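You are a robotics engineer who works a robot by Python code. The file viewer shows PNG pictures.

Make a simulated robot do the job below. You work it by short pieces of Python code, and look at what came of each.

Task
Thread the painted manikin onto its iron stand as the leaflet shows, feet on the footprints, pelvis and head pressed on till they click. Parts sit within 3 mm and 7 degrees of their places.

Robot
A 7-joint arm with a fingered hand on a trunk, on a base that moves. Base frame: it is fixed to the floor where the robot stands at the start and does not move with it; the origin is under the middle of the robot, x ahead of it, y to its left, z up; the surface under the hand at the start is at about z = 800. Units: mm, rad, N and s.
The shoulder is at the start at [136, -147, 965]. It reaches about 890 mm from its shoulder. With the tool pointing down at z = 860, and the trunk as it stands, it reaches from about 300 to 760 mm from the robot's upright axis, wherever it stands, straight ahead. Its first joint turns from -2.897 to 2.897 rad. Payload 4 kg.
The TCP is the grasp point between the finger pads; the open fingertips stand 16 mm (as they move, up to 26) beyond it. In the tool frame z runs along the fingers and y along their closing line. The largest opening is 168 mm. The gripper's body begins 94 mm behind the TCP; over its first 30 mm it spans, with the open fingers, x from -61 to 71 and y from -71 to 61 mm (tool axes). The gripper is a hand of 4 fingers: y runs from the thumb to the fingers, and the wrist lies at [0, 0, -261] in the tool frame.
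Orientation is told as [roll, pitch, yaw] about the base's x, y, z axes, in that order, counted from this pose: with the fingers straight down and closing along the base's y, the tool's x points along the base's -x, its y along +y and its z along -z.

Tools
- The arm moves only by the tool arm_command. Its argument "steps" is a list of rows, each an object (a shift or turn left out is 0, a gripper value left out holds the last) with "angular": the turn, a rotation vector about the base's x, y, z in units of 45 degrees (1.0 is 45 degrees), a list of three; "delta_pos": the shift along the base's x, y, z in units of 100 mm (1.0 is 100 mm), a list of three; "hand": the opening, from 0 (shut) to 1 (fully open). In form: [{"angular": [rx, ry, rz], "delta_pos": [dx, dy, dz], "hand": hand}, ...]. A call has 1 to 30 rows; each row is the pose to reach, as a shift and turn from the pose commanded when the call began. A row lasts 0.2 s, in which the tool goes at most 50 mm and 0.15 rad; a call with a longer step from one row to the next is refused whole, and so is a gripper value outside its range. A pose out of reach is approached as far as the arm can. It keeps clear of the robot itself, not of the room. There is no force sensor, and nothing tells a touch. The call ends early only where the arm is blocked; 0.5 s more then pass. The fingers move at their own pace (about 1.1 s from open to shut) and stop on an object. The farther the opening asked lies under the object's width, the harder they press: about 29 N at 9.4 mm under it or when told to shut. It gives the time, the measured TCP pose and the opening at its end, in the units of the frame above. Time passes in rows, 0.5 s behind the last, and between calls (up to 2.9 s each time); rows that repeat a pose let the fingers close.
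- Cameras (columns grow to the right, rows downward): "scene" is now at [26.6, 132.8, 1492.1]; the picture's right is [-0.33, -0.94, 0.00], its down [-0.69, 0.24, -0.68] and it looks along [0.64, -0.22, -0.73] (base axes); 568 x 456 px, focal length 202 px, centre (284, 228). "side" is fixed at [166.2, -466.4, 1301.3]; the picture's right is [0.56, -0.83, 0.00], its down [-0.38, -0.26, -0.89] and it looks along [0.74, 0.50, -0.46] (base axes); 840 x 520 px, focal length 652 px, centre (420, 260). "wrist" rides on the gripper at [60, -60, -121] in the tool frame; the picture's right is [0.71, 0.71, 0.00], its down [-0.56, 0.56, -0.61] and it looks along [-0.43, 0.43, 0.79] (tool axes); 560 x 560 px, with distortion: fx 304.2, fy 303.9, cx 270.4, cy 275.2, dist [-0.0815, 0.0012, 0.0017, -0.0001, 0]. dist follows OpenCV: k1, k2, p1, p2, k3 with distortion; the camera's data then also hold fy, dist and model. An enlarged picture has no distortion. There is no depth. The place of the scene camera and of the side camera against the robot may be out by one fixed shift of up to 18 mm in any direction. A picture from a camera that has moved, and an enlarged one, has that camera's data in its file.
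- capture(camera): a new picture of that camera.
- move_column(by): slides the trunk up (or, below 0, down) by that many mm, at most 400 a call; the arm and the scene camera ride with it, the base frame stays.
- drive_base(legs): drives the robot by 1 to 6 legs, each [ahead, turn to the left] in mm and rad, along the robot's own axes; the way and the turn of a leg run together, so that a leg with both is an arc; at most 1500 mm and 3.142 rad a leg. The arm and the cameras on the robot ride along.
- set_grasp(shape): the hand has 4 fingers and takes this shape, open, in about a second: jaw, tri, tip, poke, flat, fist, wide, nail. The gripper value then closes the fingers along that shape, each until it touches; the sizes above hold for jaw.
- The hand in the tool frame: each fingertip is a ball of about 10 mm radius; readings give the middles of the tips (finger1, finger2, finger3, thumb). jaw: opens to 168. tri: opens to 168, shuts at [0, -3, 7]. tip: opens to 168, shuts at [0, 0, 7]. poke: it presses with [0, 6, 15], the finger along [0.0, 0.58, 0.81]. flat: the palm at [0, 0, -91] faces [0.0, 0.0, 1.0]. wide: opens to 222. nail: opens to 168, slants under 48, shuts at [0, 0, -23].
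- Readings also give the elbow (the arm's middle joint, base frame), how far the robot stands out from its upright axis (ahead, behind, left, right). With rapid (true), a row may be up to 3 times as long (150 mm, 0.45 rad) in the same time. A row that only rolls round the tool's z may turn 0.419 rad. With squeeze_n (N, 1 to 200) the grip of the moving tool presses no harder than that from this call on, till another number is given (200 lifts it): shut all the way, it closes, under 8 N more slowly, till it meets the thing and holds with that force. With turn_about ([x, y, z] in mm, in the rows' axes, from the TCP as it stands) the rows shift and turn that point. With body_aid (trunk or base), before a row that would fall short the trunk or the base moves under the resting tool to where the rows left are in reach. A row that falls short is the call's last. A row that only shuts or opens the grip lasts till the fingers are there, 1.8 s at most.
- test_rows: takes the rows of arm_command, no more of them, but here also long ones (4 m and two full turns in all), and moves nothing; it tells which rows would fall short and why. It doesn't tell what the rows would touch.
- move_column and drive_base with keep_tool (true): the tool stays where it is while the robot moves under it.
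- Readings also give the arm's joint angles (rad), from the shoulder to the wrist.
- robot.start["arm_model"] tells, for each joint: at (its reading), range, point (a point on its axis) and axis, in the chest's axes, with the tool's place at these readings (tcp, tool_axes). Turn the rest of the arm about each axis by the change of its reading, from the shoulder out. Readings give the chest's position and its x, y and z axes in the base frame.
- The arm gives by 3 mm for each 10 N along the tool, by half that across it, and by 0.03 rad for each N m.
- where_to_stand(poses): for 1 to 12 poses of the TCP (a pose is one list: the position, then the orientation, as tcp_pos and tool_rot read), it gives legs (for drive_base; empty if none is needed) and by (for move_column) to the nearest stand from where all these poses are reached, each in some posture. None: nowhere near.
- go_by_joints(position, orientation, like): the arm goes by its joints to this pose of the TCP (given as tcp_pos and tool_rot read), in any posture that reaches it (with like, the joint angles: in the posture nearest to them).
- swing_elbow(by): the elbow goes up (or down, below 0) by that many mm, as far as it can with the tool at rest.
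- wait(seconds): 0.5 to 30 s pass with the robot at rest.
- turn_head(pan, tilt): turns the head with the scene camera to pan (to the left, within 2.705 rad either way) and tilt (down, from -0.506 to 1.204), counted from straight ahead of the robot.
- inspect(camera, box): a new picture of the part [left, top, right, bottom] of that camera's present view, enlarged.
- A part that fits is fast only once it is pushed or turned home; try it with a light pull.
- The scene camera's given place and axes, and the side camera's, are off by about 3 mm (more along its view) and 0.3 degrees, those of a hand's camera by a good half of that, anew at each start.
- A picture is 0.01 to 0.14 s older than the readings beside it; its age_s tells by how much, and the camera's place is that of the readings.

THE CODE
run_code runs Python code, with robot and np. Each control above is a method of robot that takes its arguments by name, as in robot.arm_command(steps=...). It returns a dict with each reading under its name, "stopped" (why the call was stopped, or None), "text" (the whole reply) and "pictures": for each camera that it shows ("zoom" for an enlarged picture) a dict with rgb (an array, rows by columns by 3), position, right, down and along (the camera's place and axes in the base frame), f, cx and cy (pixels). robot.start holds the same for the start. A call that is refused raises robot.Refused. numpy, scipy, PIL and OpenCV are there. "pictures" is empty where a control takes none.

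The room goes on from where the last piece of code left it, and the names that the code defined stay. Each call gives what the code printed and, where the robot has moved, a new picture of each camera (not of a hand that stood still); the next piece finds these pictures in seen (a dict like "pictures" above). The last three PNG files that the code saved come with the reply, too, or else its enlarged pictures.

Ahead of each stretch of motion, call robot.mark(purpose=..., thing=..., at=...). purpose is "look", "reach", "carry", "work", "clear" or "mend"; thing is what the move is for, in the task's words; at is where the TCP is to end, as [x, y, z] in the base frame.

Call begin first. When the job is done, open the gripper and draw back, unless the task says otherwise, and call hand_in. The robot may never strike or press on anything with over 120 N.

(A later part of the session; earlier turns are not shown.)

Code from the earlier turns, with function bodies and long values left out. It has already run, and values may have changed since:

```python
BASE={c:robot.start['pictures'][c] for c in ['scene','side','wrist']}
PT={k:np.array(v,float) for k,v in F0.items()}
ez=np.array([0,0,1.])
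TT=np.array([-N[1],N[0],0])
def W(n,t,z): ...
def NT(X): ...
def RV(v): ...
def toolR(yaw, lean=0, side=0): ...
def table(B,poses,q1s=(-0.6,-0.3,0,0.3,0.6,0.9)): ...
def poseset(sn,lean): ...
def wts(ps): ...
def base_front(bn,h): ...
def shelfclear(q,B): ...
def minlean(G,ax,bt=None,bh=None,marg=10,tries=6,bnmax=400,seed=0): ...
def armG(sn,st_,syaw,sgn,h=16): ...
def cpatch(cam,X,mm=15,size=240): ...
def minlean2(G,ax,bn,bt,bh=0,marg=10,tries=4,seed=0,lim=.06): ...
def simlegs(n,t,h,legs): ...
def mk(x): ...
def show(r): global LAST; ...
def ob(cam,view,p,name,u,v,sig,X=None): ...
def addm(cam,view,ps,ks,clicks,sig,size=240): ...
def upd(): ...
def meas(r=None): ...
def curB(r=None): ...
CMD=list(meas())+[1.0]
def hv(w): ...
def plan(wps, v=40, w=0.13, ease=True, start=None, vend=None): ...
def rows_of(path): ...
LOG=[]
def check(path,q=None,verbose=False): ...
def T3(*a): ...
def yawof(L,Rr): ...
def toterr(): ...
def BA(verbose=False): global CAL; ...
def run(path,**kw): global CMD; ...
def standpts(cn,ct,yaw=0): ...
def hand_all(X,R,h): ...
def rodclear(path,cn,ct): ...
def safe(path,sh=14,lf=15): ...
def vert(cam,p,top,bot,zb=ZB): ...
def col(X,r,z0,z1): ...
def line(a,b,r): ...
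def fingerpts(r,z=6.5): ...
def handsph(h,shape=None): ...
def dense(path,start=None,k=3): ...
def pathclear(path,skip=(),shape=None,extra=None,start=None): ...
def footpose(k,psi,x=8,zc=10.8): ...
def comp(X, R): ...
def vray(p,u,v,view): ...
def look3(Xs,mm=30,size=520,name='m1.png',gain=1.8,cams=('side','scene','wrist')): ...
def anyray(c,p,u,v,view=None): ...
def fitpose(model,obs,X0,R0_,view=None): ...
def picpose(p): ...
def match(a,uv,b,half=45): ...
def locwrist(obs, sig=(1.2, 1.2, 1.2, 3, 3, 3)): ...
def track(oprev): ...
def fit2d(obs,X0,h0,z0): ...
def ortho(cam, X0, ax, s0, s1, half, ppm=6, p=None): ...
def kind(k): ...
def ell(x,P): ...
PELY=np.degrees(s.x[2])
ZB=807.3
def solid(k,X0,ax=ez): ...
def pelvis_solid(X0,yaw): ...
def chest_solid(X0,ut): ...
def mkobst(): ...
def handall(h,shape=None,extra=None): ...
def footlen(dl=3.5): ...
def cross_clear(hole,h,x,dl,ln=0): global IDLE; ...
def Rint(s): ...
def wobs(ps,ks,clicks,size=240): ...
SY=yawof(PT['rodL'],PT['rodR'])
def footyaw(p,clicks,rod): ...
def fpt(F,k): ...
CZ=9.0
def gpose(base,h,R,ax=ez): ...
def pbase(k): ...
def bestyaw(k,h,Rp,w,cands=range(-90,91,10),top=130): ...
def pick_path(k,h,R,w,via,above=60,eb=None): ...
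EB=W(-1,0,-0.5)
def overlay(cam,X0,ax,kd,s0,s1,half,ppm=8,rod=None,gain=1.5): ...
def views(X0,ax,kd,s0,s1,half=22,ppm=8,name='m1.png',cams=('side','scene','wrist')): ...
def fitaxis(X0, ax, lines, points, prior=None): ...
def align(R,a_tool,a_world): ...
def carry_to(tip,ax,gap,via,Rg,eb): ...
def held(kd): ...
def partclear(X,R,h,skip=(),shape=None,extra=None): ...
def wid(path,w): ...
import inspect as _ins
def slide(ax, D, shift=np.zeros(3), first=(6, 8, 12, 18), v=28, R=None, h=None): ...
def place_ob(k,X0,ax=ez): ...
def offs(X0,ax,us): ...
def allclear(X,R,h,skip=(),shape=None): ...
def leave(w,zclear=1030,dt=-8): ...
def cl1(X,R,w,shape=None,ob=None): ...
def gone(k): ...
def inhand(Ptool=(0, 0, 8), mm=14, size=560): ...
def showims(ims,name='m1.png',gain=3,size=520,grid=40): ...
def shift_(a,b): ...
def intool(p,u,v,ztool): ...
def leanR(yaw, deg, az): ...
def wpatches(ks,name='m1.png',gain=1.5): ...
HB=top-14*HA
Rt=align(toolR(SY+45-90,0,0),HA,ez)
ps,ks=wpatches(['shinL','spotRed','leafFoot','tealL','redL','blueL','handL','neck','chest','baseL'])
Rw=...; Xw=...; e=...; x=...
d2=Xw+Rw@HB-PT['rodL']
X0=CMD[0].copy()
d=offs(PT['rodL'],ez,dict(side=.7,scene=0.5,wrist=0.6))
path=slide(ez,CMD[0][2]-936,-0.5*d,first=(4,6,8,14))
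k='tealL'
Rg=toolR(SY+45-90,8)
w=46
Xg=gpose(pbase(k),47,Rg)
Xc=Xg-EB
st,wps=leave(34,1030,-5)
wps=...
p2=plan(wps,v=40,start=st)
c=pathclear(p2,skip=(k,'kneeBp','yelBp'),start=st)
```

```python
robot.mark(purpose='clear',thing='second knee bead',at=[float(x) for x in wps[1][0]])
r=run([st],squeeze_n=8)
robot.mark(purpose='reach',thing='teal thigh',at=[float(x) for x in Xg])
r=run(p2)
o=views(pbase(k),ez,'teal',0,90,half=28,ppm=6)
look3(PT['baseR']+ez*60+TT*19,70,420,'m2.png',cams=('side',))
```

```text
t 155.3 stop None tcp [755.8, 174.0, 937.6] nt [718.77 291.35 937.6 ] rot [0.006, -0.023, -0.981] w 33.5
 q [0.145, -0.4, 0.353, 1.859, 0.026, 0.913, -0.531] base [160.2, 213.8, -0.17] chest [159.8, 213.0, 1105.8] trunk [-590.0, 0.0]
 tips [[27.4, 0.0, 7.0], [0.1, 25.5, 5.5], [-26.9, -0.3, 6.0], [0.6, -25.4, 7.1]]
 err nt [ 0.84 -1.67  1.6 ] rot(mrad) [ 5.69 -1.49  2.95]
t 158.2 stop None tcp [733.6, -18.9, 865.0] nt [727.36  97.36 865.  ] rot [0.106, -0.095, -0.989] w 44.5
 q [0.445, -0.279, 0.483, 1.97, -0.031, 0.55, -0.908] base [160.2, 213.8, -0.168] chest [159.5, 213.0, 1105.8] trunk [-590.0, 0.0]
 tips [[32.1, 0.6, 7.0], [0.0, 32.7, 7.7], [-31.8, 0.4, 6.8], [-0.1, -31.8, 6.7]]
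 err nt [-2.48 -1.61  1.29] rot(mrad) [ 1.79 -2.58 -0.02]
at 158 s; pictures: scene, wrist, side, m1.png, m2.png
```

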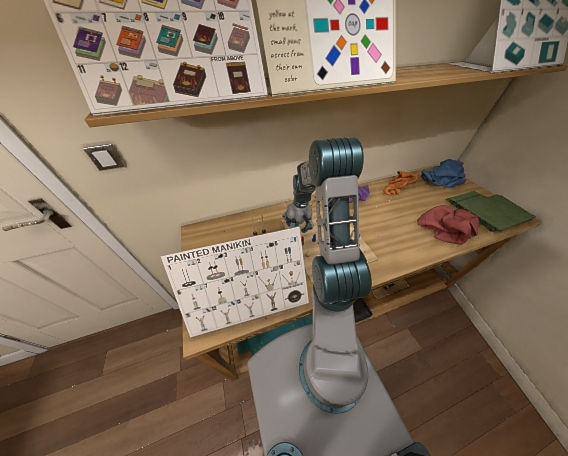

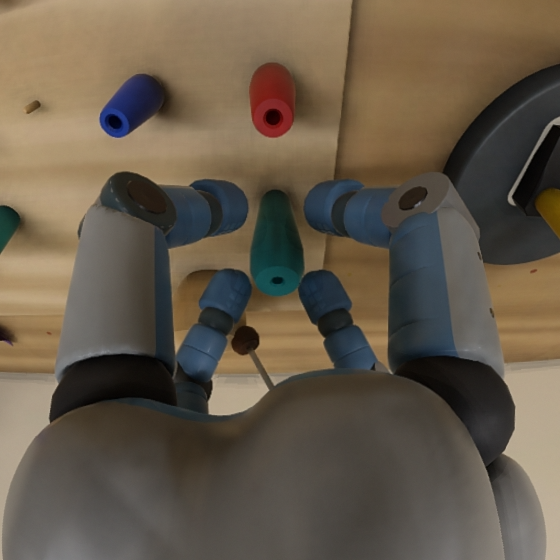

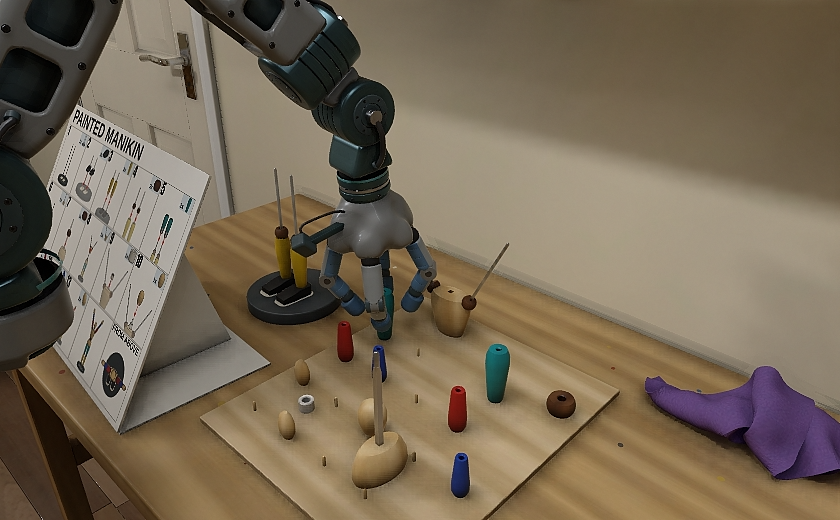

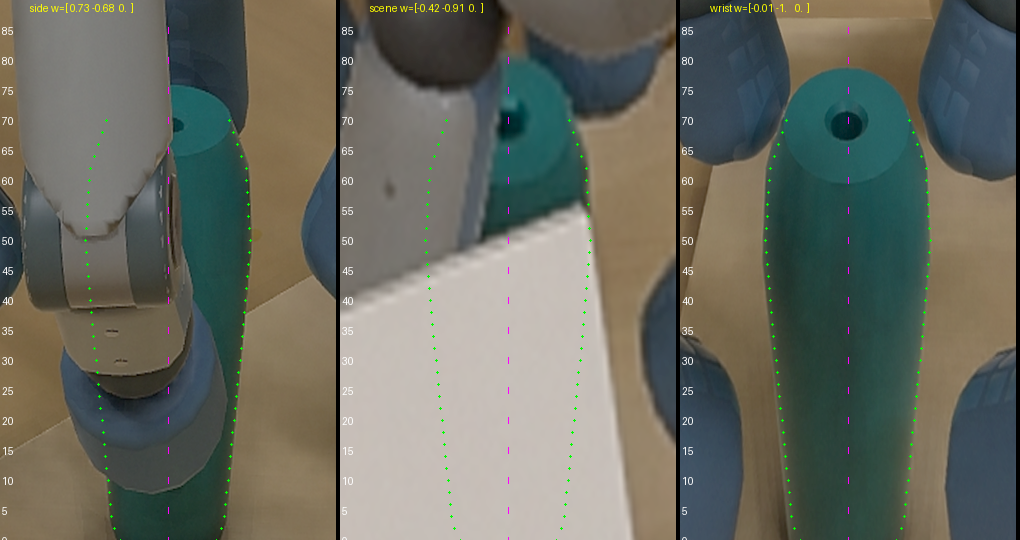

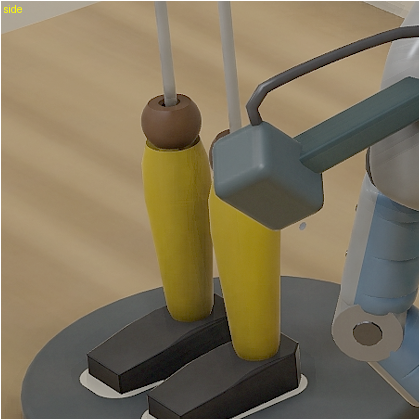

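```python
def guess_inhand(Rg,h,frac=0.6):
    a=Rg.T@ez*frac+np.array([0,0,-1.])*(1-frac);a/=np.linalg.norm(a)
    return np.array([0,0,CZ])-a*h,a
gone('tealL')
HB,HA=guess_inhand(Rg,47.5);print(HB,HA)
X0=CMD[0]+W(1.3,1.4,-0.5);R1=Rg;st=(X0,R1,0)
Rt=align(R1,HA,ez);Xt=PT['rodL']+ez*8-Rt@HB;Xc=Xt-W(-1.7,0,-1)
n0,t0,z0=NT(Xc)
wps=[(X0+ez*22,R1,0),(X0+ez*85+W(-4,2,0),R1,0),(W(716,135,1030),Rt,0),(W(n0-2,t0-90,z0+10),Rt,0),(W(n0-1,t0-25,z0+8),Rt,0),(Xc,Rt,0)]
p2=plan(wps,v=40,start=st)
print([np.round(NT(p[0])).tolist() for p in p2])
safe(p2);c=pathclear(wid(p2[:-1],24),extra=held('teal'),start=(X0,R1,hv(24)))
assert c>2
robot.mark(purpose='carry',thing='teal thigh',at=[float(x) for x in Xt])
r=run([(X0,R1,hv(38)),st],squeeze_n=8)
assert 19<r['width']<28
r=run(p2)
o=views(PT['rodL'],ez,'teal',-20,85,half=24,ppm=7)
```

```text
[ 2.7  -2.92 56.33] [-0.06  0.06 -1.  ]
[[731.0, 100.0, 881.0], [730.0, 101.0, 918.0], [727.0, 103.0, 954.0], [721.0, 112.0, 989.0], [716.0, 129.0, 1021.0], [716.0, 152.0, 1049.0], [716.0, 182.0, 1070.0], [716.0, 218.0, 1076.0], [716.0, 254.0, 1075.0], [717.0, 283.0, 1071.0], [718.0, 295.0, 1066.0]]
rows 11 shelf 27 leaflet 67 ikerr 0.2 q [ 0.12 -0.37  0.13  1.68  0.06  1.24 -0.56]
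parts clear 11.5 rodL [717, 283, 1071]
t 159.7 stop None tcp [736.0, -16.9, 864.5] nt [729.41  99.72 864.5 ] rot [0.106, -0.095, -0.989] w 23.9
 q [0.442, -0.279, 0.489, 1.965, -0.03, 0.55, -0.904] base [160.2, 213.8, -0.168] chest [159.8, 212.9, 1105.8] trunk [-590.0, 0.0]
 tips [[21.8, 0.0, 6.9], [0.3, 21.6, 6.9], [-20.1, 0.7, 7.2], [0.3, -20.9, 6.6]]
 err nt [-1.72 -0.65  1.29] rot(mrad) [ 1.79 -2.58 -0.02]
t 162.4 stop None tcp [754.7, 179.7, 1065.6] nt [ 716.78  296.8  1065.6 ] rot [0.064, -0.057, -0.986] w 24.5
 q [0.136, -0.41, 0.129, 1.688, 0.065, 1.241, -0.546] base [160.2, 213.8, -0.168] chest [158.5, 211.9, 1107.3] trunk [-590.0, 0.0]
 tips [[20.7, -0.1, 5.9], [0.5, 21.7, 6.3], [-19.8, -0.4, 5.4], [-0.7, -20.1, 6.0]]
 err nt [-0.89  2.02 -0.55] rot(mrad) [ 1.48 -1.87 -0.3 ]
at 162 s; pictures: scene, wrist, side, m1.png
```

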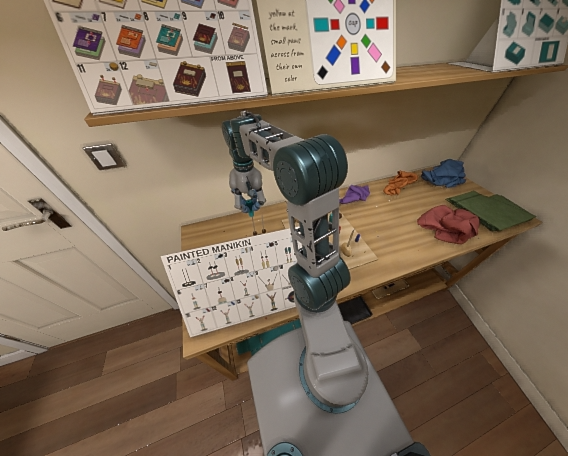

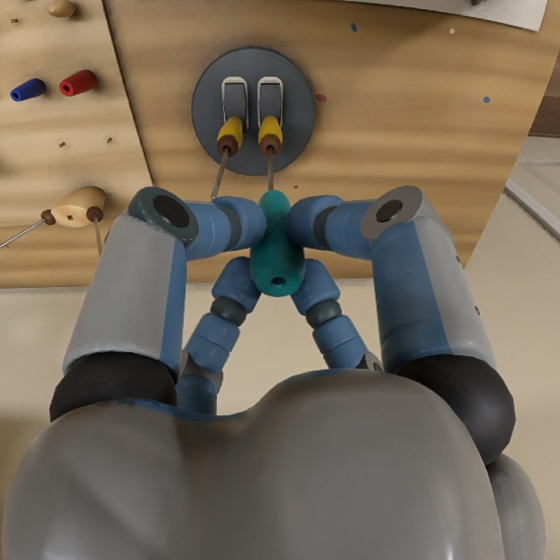

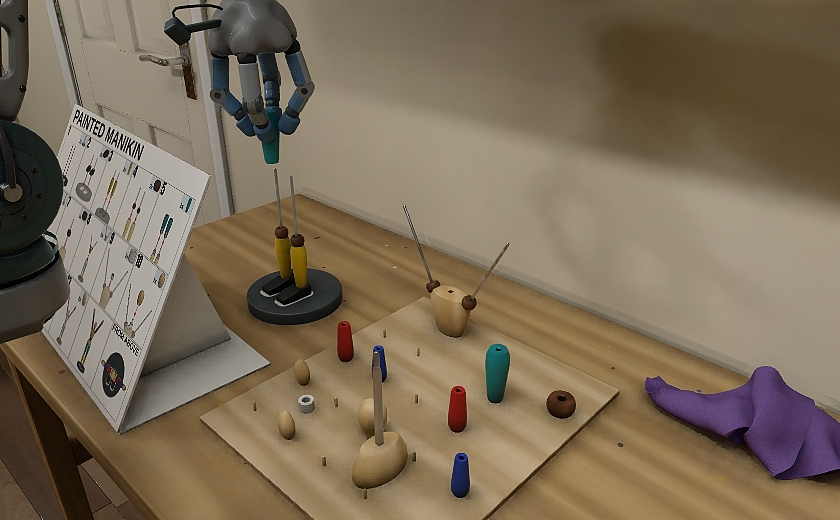

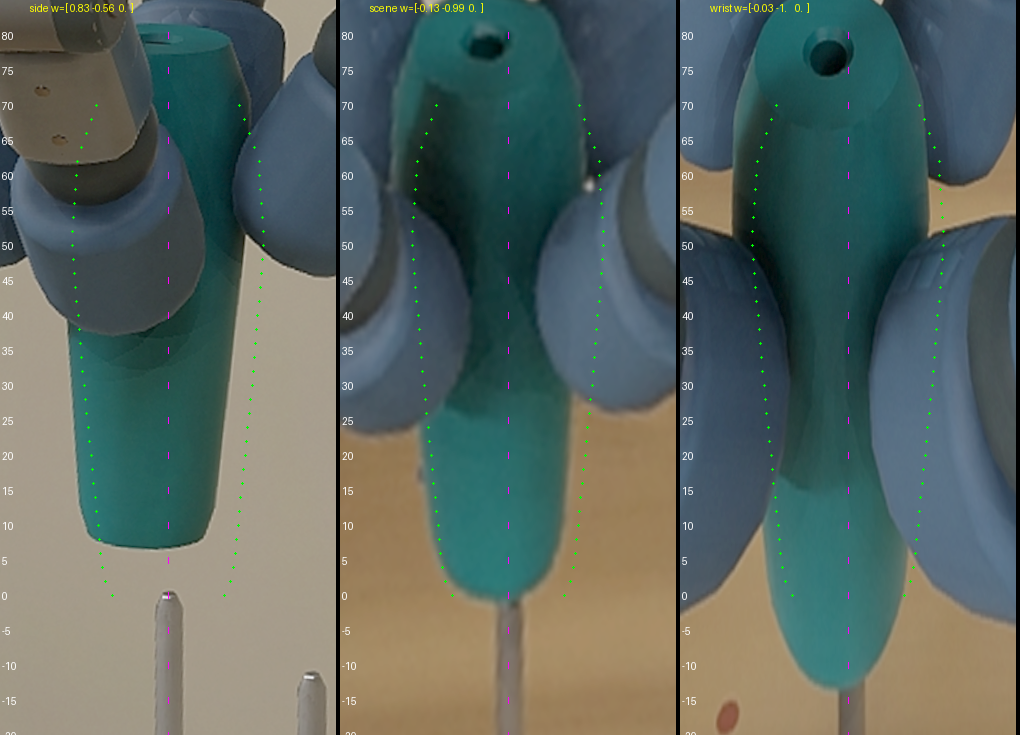

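```python
def fix_to(B_,A_,tip,ax,gap):
    # command that turns/moves the held part (bottom B_, axis A_) to tip+gap*ax
    v=np.cross(A_,ax);dR=RV(v/max(np.linalg.norm(v),1e-9)*np.arccos(np.clip(A_@ax,-1,1)))
    Xtrue=CMD[0];return tip+ax*gap+dR@(Xtrue-B_),dR@CMD[1]
B_,A_=fitaxis(PT['rodL'],ez,[('side',15,-3.0),('side',37,-2.2),('scene',10,-1.8),('scene',25,-2.0),('wrist',0,-2.0),('wrist',60,-2.6)],[('side',79.5,-1.2,70),('scene',79,-3.1,70)])
print(NT(B_-PT['rodL']),NT(A_))
Xn_,Rn_=fix_to(B_,A_,PT['rodL'],ez,3.5)
print(NT(Xn_-CMD[0]));p2=[(Xn_,Rn_,0)];safe(p2)
r=run(p2)
o=views(PT['rodL'],ez,'teal',-20,85,half=24,ppm=7)
```

```text
fit res [ 0.2 -0.3  0.  -0.1  0.1 -0.2  0.   0.   0.1  0.2 -0.1  0.3]
[-2.34  2.05  8.9 ] [0.04 0.01 1.  ]
[ 0.02 -2.71 -5.34]
rows 1 shelf 41 leaflet 80 ikerr 0.0 q [ 0.15 -0.42  0.11  1.75  0.05  1.17 -0.54]
t 163.0 stop None tcp [753.4, 176.9, 1060.1] nt [ 715.94  293.83 1060.1 ] rot [0.102, -0.069, -0.988] w 24.5
 q [0.155, -0.417, 0.096, 1.749, 0.033, 1.175, -0.529] base [160.2, 213.8, -0.168] chest [158.8, 212.2, 1107.2] trunk [-590.0, 0.0]
 tips [[20.7, -0.1, 5.9], [0.5, 21.7, 6.3], [-19.8, -0.4, 5.4], [-0.7, -20.1, 6.0]]
 err nt [-1.75  1.76 -0.71] rot(mrad) [6.76 3.18 0.26]
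at 163 s; pictures: scene, wrist, side, m1.png
```

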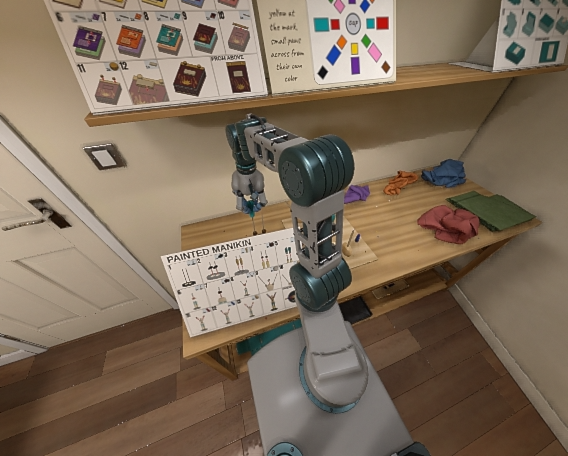

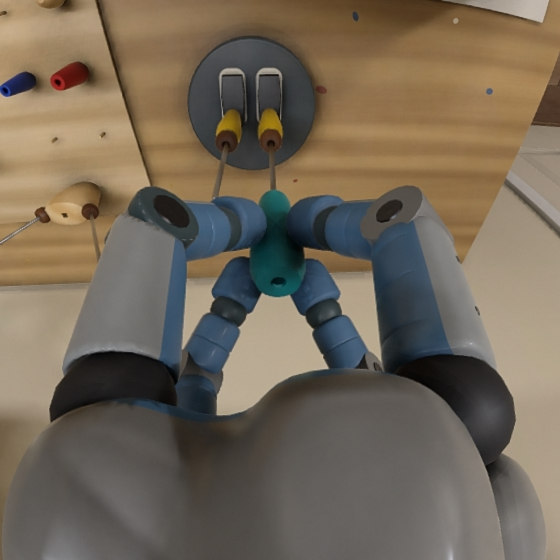

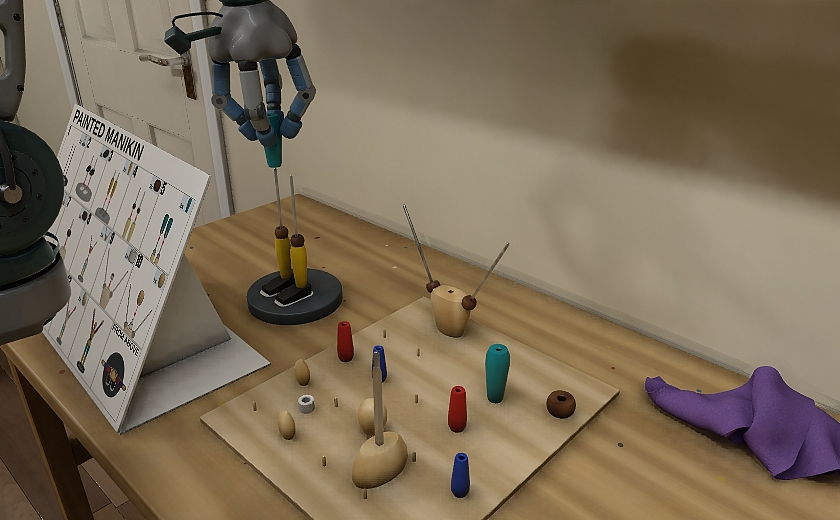

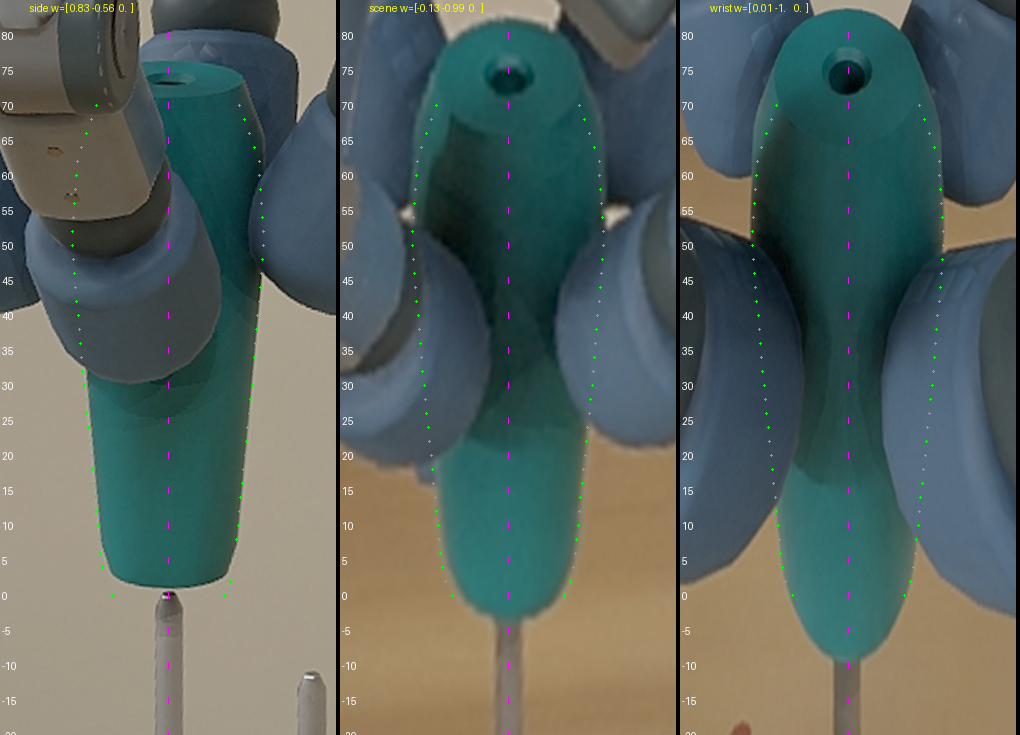

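```python
path=slide(ez,89.5,first=(5,8,12,18))
safe(path);c=pathclear(wid(path,25),skip=('rodL',),start=(CMD[0],CMD[1],hv(25)));assert c>3
robot.mark(purpose='carry',thing='teal thigh onto the left leg rod',at=[float(x) for x in path[-1][0]])
r=run(path)
o=views(PT['baseL']+ez*94,ez,'teal',-20,100,half=24,ppm=5)
```

```text
rows 7 shelf 44 leaflet 22 ikerr 0.2 q [ 0.17 -0.44  0.21  1.94  0.03  0.87 -0.52]
parts clear 10.1 rodR [718, 292, 971]
t 164.9 stop None tcp [753.6, 176.6, 972.0] nt [716.18 293.57 972.  ] rot [0.106, -0.076, -0.988] w 23.9
 q [0.169, -0.436, 0.195, 1.95, 0.028, 0.867, -0.515] base [160.2, 213.8, -0.168] chest [158.4, 212.1, 1107.3] trunk [-590.0, 0.0]
 tips [[22.0, 0.7, 5.5], [0.5, 21.7, 6.3], [-20.3, -0.5, 7.0], [-0.7, -20.1, 6.0]]
 err nt [-1.5   1.49  0.69] rot(mrad) [ 4.29 -4.49  0.57]
at 165 s; pictures: scene, wrist, side, m1.png
```

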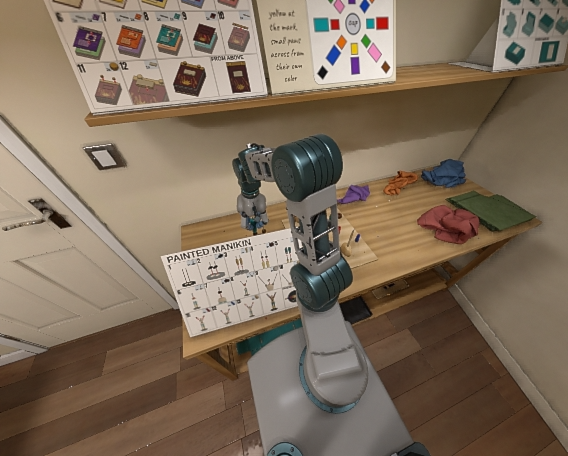

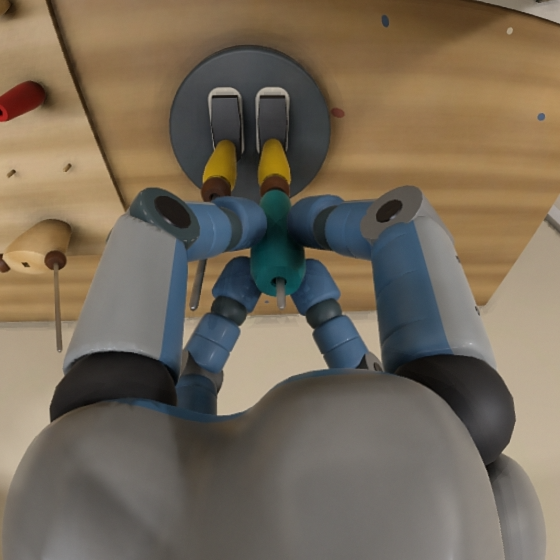

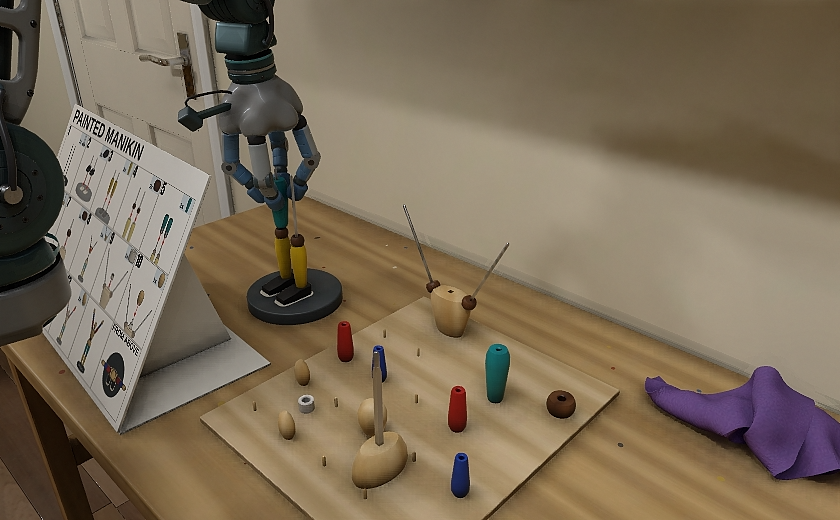

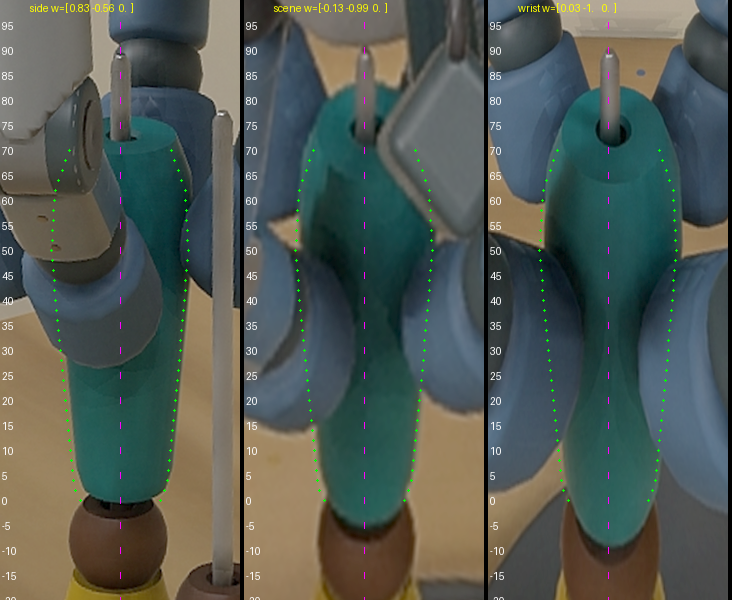

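```python
Xp_,Rp_=picpose(BASE['wrist']);HA_last=CMD[1].T@ez;print(HA_last)
place_ob('tealL',PT['baseL']+ez*94)
k='tealR';Rg=toolR(SY+45-90,8);w=44
Xg=gpose(pbase(k),51,Rg);Xc=Xg-W(-1.8,-1,0.5)
st,wps=leave(40,1033,-4)
wps+=[(W(716,215,1042),Rg,hv(w)),(W(712,60,1020),Rg,hv(w)),(W(722,-62,975),Rg,hv(w)),(Xc+ez*62+W(-1,1,0),Rg,hv(w)),(Xc+ez*30,Rg,hv(w)),(Xc,Rg,hv(w))]
p2=plan(wps,v=42,start=st)
print([np.round(NT(p[0])).tolist() for p in p2])
safe(p2);c=pathclear(p2,skip=(k,),start=st);assert c>2
robot.mark(purpose='clear',thing='teal thigh',at=[float(x) for x in wps[0][0]])
r=run([st],squeeze_n=8)
robot.mark(purpose='reach',thing='second teal thigh',at=[float(x) for x in Xg])
r=run(p2)
o=views(pbase(k),ez,'teal',0,90,half=28,ppm=6)
look3(PT['baseR']+ez*100+TT*19,100,520,'m2.png',cams=('side',));print(NT(Xg))
```

```text
[-0.08  0.1  -0.99]
[[718.0, 292.0, 991.0], [717.0, 289.0, 1030.0], [716.0, 252.0, 1040.0], [716.0, 213.0, 1042.0], [715.0, 173.0, 1040.0], [714.0, 134.0, 1035.0], [712.0, 95.0, 1027.0], [712.0, 57.0, 1019.0], [713.0, 18.0, 1010.0], [717.0, -20.0, 999.0], [721.0, -55.0, 981.0], [726.0, -79.0, 951.0], [729.0, -86.0, 912.0], [730.0, -86.0, 881.0], [730.0, -86.0, 867.0]]
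rows 15 shelf 58 leaflet 32 ikerr 0.0 q [ 0.68 -0.16  0.71  1.57 -0.09  0.74 -1.2 ]
parts clear 2.1 tealLp [718, 292, 978]
t 165.9 stop None tcp [753.6, 175.6, 970.8] nt [716.34 292.58 970.8 ] rot [0.106, -0.076, -0.988] w 40.8
 q [0.169, -0.435, 0.195, 1.95, 0.028, 0.867, -0.515] base [160.2, 213.8, -0.168] chest [158.6, 211.9, 1107.2] trunk [-590.0, 0.0]
 tips [[30.0, 0.3, 6.7], [0.2, 29.7, 5.5], [-28.7, 0.6, 6.8], [0.0, -29.8, 7.3]]
 err nt [-1.35  0.51 -0.51] rot(mrad) [ 4.29 -4.49  0.57]
t 169.4 stop None tcp [706.0, -202.5, 866.3] nt [729.14 -88.29 866.3 ] rot [0.104, -0.09, -0.988] w 44.4
 q [0.665, -0.14, 0.702, 1.574, -0.101, 0.747, -1.213] base [160.2, 213.8, -0.168] chest [158.5, 211.8, 1107.3] trunk [-590.0, 0.0]
 tips [[31.1, -0.7, 6.7], [0.3, 31.8, 6.5], [-30.8, 0.1, 7.2], [0.2, -32.2, 6.8]]
 err nt [-0.54 -2.36 -0.41] rot(mrad) [4.14 2.26 0.79]
[727.88 -86.93 867.21]
at 169 s; pictures: scene, wrist, side, m1.png, m2.png
```

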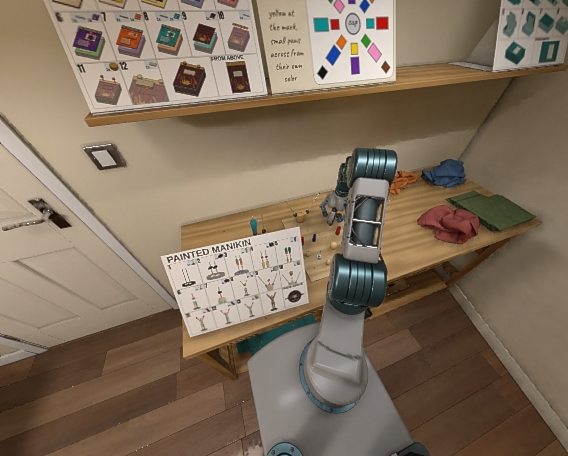

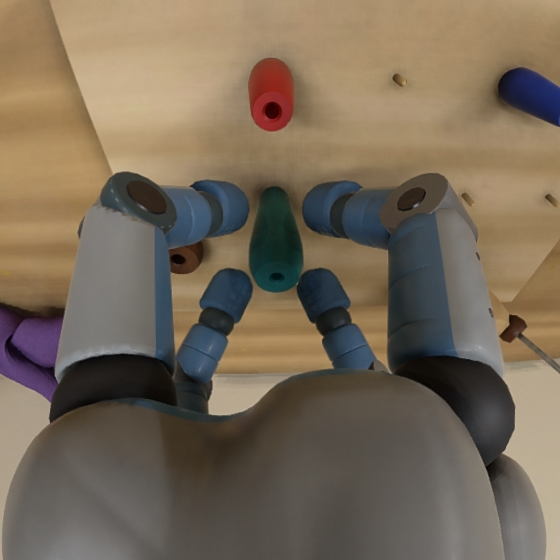

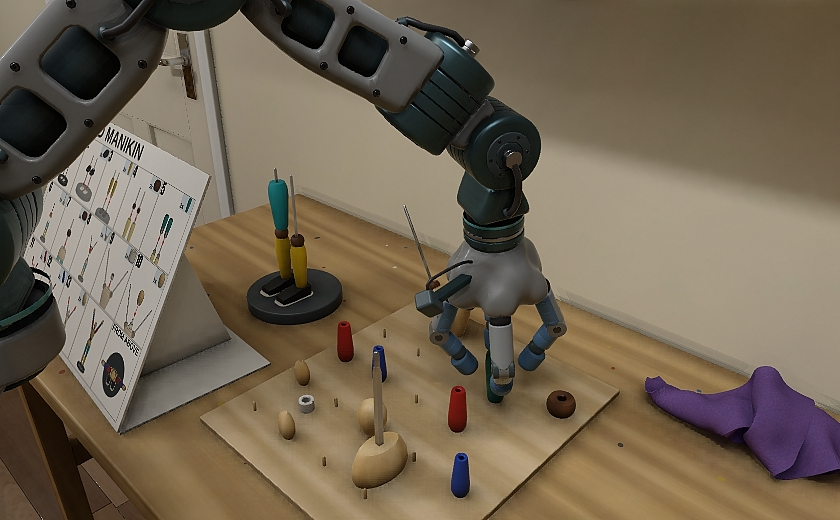

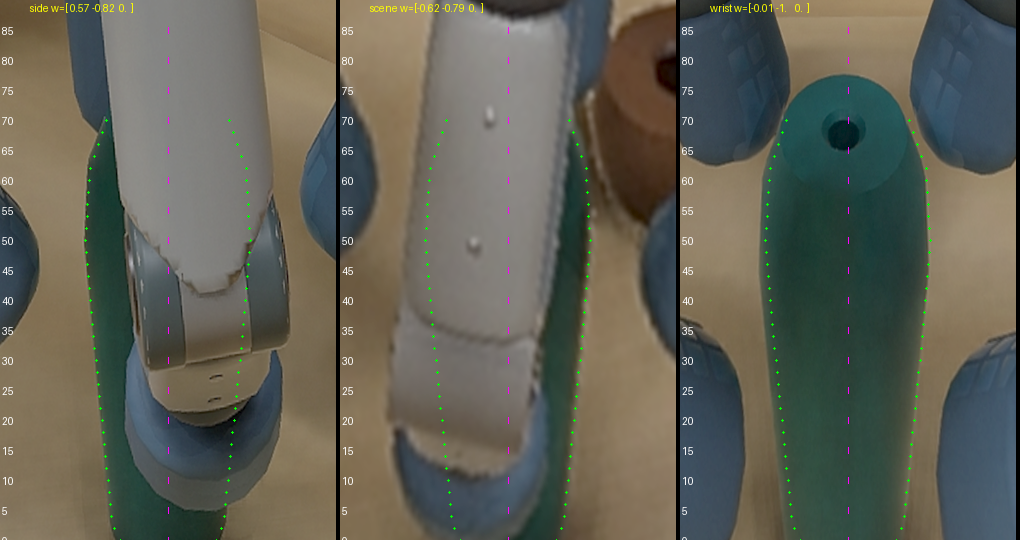

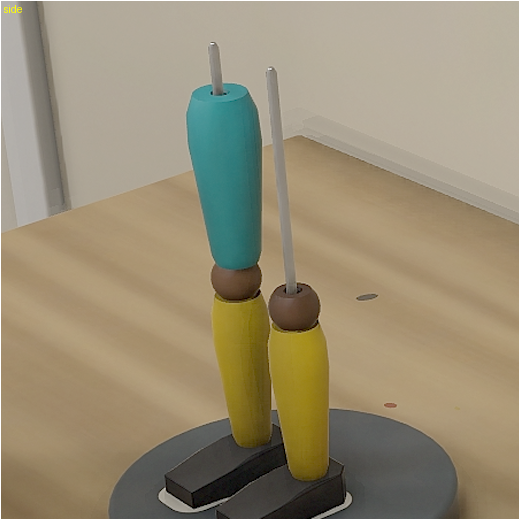

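```python
gone('tealR')
HB,HA=guess_inhand(Rg,51,0.88);print(HB,HA)
X0=CMD[0]+W(-0.6,0.8,0);R1=Rg;st=(X0,R1,0)
Rt=align(R1,HA,ez);Xt=PT['rodR']+ez*6.5-Rt@HB;Xc=Xt-W(-1.5,1.2,-0.3)
n0,t0,z0=NT(Xc)
wps=[(X0+ez*22,R1,0),(X0+ez*85+W(-6,6,0),R1,0),(W(712,20,1035),Rt,0),(W(n0-2,t0-95,z0+8),Rt,0),(W(n0-1,t0-25,z0+6),Rt,0),(Xc,Rt,0)]
p2=plan(wps,v=42,start=st)
print([np.round(NT(p[0])).tolist() for p in p2])
safe(p2);c=pathclear(wid(p2[:-1],24),extra=held('teal'),start=(X0,R1,hv(24)))
assert c>2
robot.mark(purpose='carry',thing='second teal thigh',at=[float(x) for x in Xt])
r=run([(X0,R1,hv(38)),st],squeeze_n=8)
assert 19<r['width']<28
r=run(p2)
o=views(PT['rodR'],ez,'teal',-20,85,half=24,ppm=7)
```

```text
[ 4.24 -4.59 59.62] [-0.08  0.09 -0.99]
[[729.0, -85.0, 887.0], [726.0, -83.0, 926.0], [722.0, -75.0, 964.0], [717.0, -49.0, 994.0], [714.0, -16.0, 1016.0], [712.0, 19.0, 1035.0], [712.0, 56.0, 1050.0], [713.0, 93.0, 1064.0], [713.0, 132.0, 1073.0], [714.0, 171.0, 1075.0], [714.0, 211.0, 1074.0], [715.0, 242.0, 1071.0], [716.0, 256.0, 1067.0]]
rows 13 shelf 41 leaflet 81 ikerr 0.2 q [ 0.19 -0.37  0.08  1.76  0.06  1.19 -0.63]
parts clear 10.6 rodR [715, 242, 1071]
t 170.9 stop None tcp [704.5, -198.7, 868.2] nt [727.06 -84.78 868.2 ] rot [0.102, -0.09, -0.988] w 22.2
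 q [0.665, -0.141, 0.693, 1.585, -0.099, 0.745, -1.211] base [160.2, 213.8, -0.168] chest [158.5, 211.8, 1107.2] trunk [-590.0, 0.0]
 tips [[19.5, -0.2, 6.6], [0.6, 21.3, 6.6], [-22.7, -0.1, 6.9], [0.0, -20.1, 7.5]]
 err nt [-2.02  0.36  1.49] rot(mrad) [2.79 3.73 0.61]
t 174.1 stop None tcp [744.8, 141.5, 1067.5] nt [ 713.05  257.52 1067.5 ] rot [0.095, -0.079, -0.989] w 20.9
 q [0.197, -0.386, 0.066, 1.761, 0.044, 1.192, -0.611] base [160.2, 213.8, -0.168] chest [158.5, 211.9, 1107.3] trunk [-590.0, 0.0]
 tips [[20.4, 0.7, 5.5], [0.4, 20.7, 8.1], [-22.7, -0.1, 7.3], [0.0, -20.1, 7.5]]
 err nt [-2.58  1.83  0.11] rot(mrad) [ 6.2  -0.42 -1.05]
at 174 s; pictures: scene, wrist, side, m1.png
```

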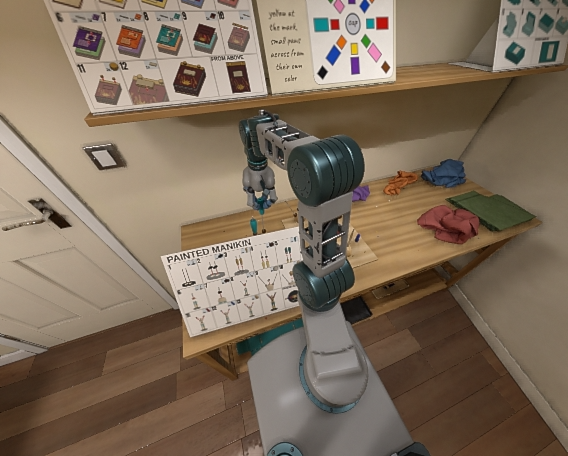

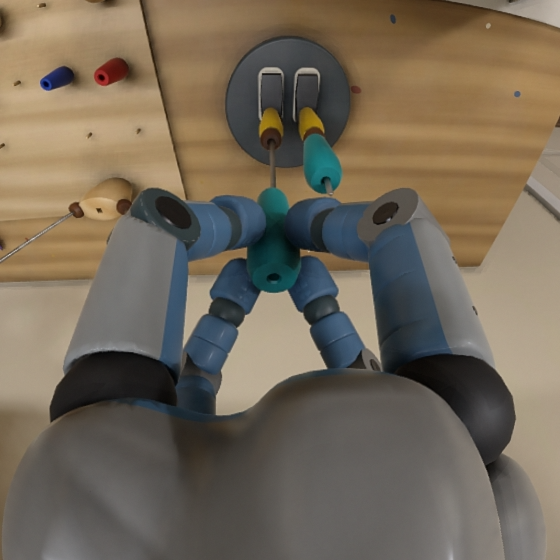

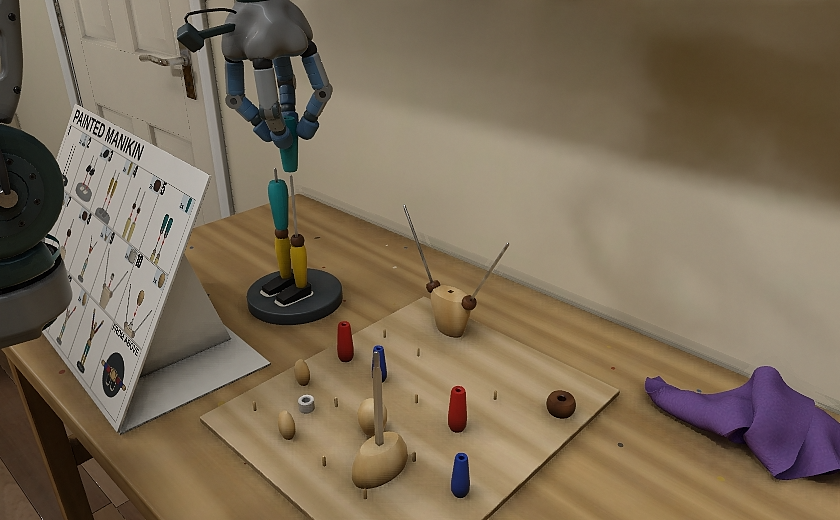

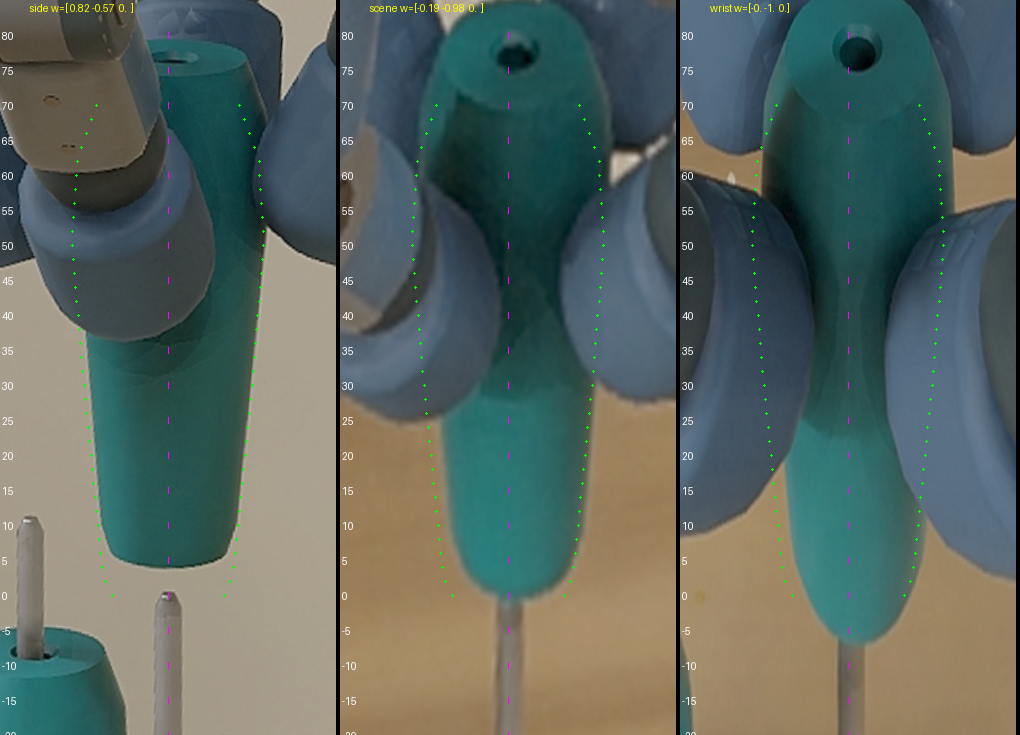

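```python
d=offs(PT['rodR'],ez,dict(side=.1,scene=1.0,wrist=0.9))
path=slide(ez,1007.3-929,-0.8*d,first=(3,7,11,17))
safe(path);c=pathclear(wid(path,23),skip=('rodR',),start=(CMD[0],CMD[1],hv(23)));print(partclear(path[-1][0],path[-1][1],hv(38)));assert c>1
robot.mark(purpose='carry',thing='second teal thigh onto the right leg rod',at=[float(x) for x in path[-1][0]])
r=run(path)
o=views(PT['baseR']+ez*94,ez,'teal',-20,100,half=24,ppm=5)
P=look3(PT['spine']-ez*75,95,800,'m2.png',cams=('side','scene'),gain=1.5)
```

```text
offset nt [-0.52 -0.91  0.  ] res [-0.   -0.    0.01  0.  ]
rows 6 shelf 42 leaflet 32 ikerr 0.1 q [ 0.21 -0.4   0.16  1.93  0.04  0.92 -0.6 ]
parts clear 3.7 tealLp [716, 256, 989]
(3.1, 'tealLp')
t 175.8 stop None tcp [746.1, 140.0, 991.6] nt [714.57 256.24 991.6 ] rot [0.094, -0.078, -0.987] w 20.9
 q [0.211, -0.396, 0.148, 1.937, 0.023, 0.935, -0.592] base [160.1, 213.8, -0.168] chest [158.3, 212.2, 1107.3] trunk [-590.0, 0.0]
 tips [[19.4, 0.0, 7.1], [-0.4, 20.7, 6.7], [-22.7, -0.1, 7.3], [0.0, -20.1, 7.5]]
 err nt [-1.47 -0.17  2.51] rot(mrad) [6.26 1.   0.87]
at 176 s; pictures: scene, wrist, side, m1.png, m2.png
```

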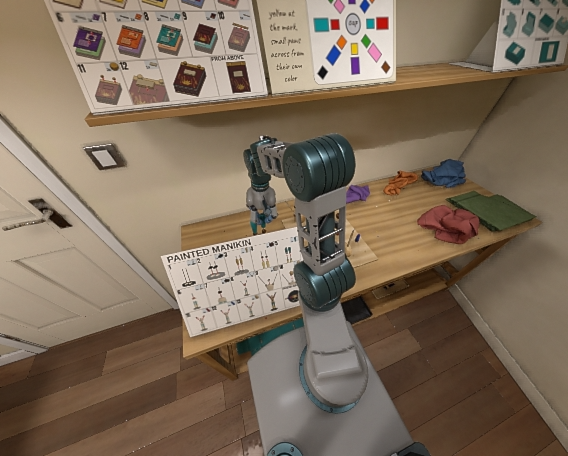

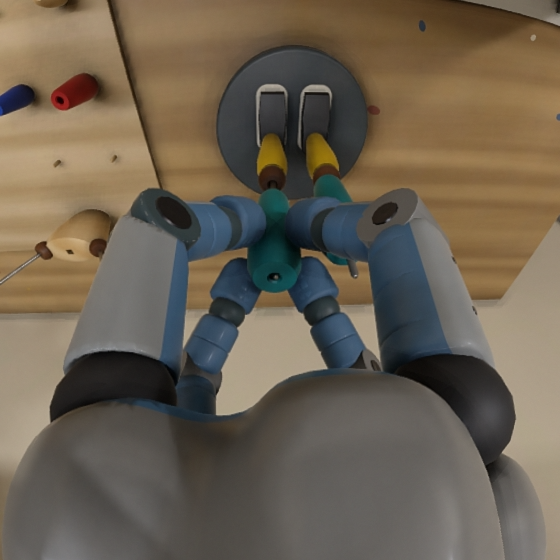

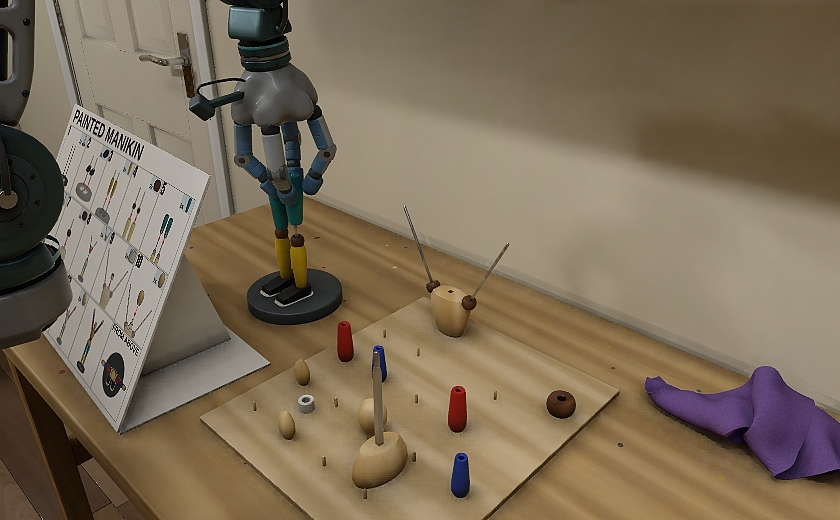

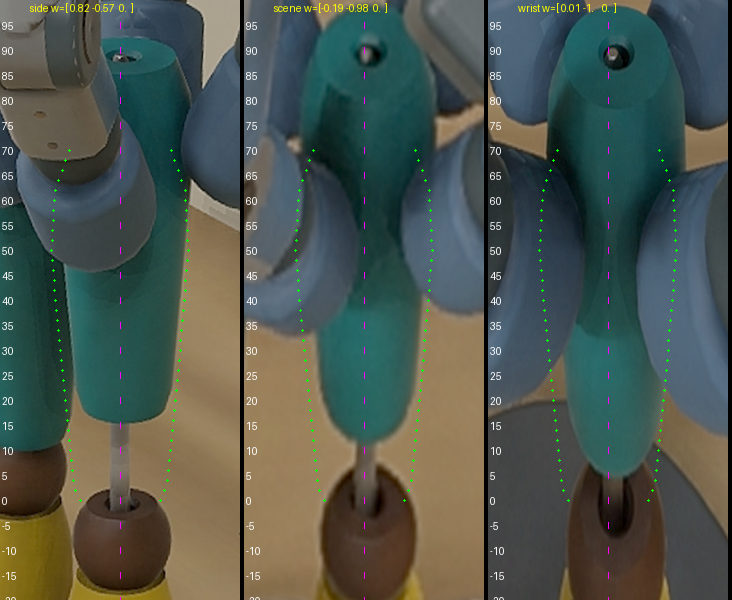

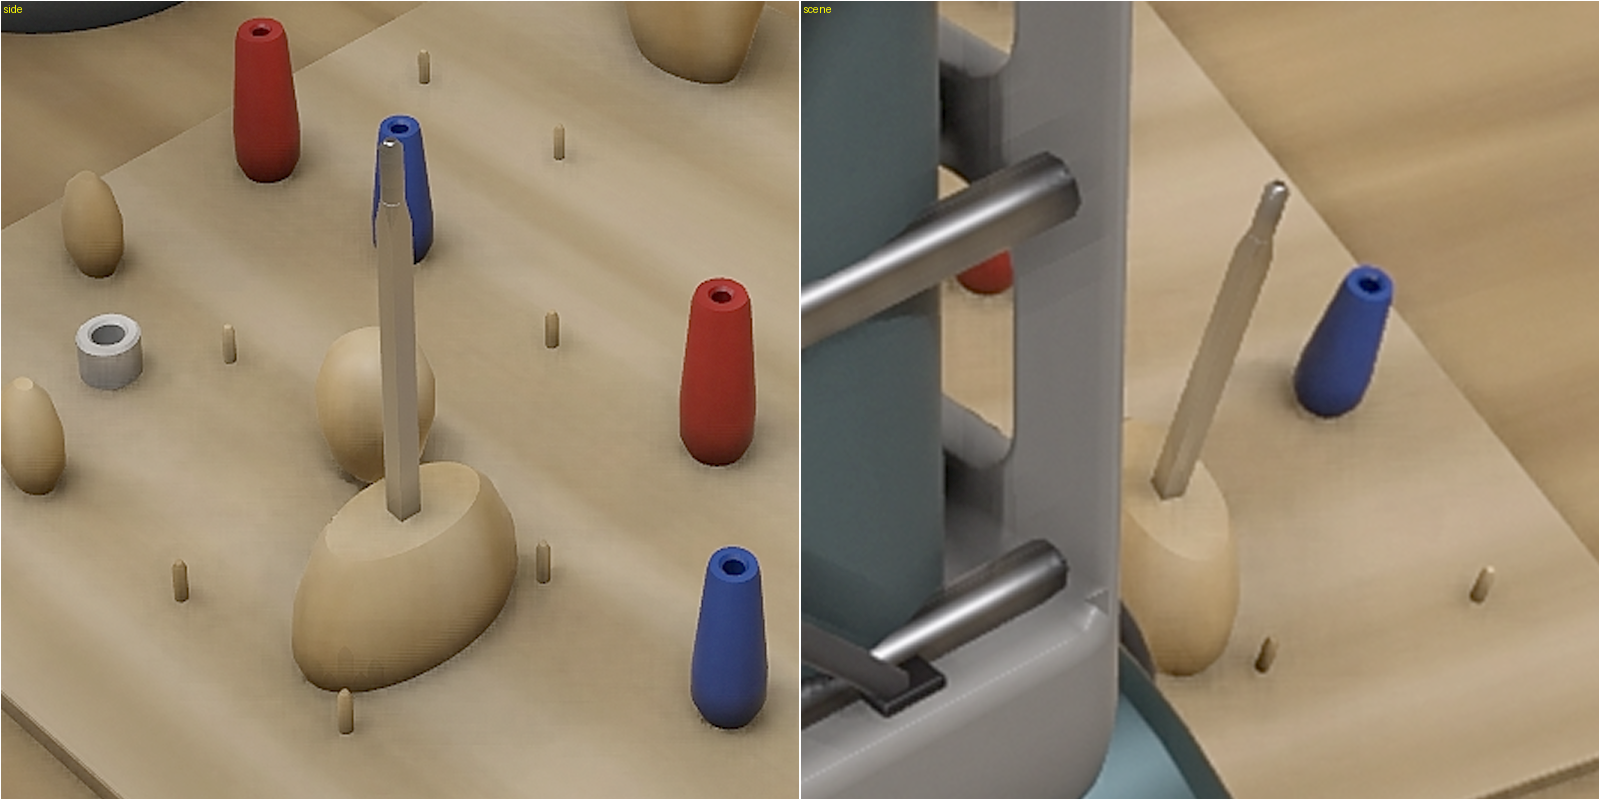

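```python
for r_ in LOG:
    if r_['time_s']<30 or r_['width']<9: print(r_['time_s'],np.round(NT(r_['tcp_pos']),1),r_['tool_rot'],r_.get('shape'),r_['width'],r_['fingertips'],r_['stopped'])
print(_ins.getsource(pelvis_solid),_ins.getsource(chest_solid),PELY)
Xs=np.r_[PT['spine'][:2],ZB]
o=views(Xs,ez,'neck',-15,155,half=40,ppm=6,cams=('side','scene'))
```

```text
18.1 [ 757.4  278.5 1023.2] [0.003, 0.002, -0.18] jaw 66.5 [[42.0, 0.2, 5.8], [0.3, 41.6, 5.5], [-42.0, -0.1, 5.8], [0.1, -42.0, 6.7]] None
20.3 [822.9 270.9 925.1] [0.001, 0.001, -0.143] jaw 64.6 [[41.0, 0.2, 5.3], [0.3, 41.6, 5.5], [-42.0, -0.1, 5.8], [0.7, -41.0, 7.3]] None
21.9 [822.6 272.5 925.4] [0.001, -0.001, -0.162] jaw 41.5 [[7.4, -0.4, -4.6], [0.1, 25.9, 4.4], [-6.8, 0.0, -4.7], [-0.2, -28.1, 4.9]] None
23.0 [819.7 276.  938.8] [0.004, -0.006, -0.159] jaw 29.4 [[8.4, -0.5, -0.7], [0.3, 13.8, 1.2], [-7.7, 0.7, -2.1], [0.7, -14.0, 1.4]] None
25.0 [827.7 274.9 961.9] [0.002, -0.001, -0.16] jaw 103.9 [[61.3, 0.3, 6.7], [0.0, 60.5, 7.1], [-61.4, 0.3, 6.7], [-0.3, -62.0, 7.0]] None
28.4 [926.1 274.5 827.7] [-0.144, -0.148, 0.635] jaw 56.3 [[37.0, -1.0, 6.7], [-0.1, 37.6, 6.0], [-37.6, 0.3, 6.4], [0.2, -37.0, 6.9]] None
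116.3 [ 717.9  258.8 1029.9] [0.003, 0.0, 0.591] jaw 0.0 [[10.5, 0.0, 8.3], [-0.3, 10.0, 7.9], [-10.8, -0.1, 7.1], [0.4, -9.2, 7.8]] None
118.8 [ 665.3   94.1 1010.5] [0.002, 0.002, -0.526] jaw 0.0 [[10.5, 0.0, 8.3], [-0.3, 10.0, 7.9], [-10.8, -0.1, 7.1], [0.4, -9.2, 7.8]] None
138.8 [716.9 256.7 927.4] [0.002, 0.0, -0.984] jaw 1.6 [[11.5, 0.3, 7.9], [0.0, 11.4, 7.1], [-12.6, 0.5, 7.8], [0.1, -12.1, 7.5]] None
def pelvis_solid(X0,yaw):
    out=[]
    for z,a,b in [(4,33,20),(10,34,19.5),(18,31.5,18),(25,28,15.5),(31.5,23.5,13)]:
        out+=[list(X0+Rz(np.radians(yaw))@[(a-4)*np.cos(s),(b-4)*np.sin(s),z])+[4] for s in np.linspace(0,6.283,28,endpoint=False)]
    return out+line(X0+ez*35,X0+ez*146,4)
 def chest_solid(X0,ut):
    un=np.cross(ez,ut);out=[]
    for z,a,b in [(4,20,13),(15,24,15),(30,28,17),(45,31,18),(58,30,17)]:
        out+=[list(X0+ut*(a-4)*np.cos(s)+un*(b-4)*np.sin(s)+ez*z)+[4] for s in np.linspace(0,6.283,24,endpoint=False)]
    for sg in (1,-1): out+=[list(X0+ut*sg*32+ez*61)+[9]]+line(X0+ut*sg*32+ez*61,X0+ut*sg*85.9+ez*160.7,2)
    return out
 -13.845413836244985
at 176 s; pictures: m1.png
```

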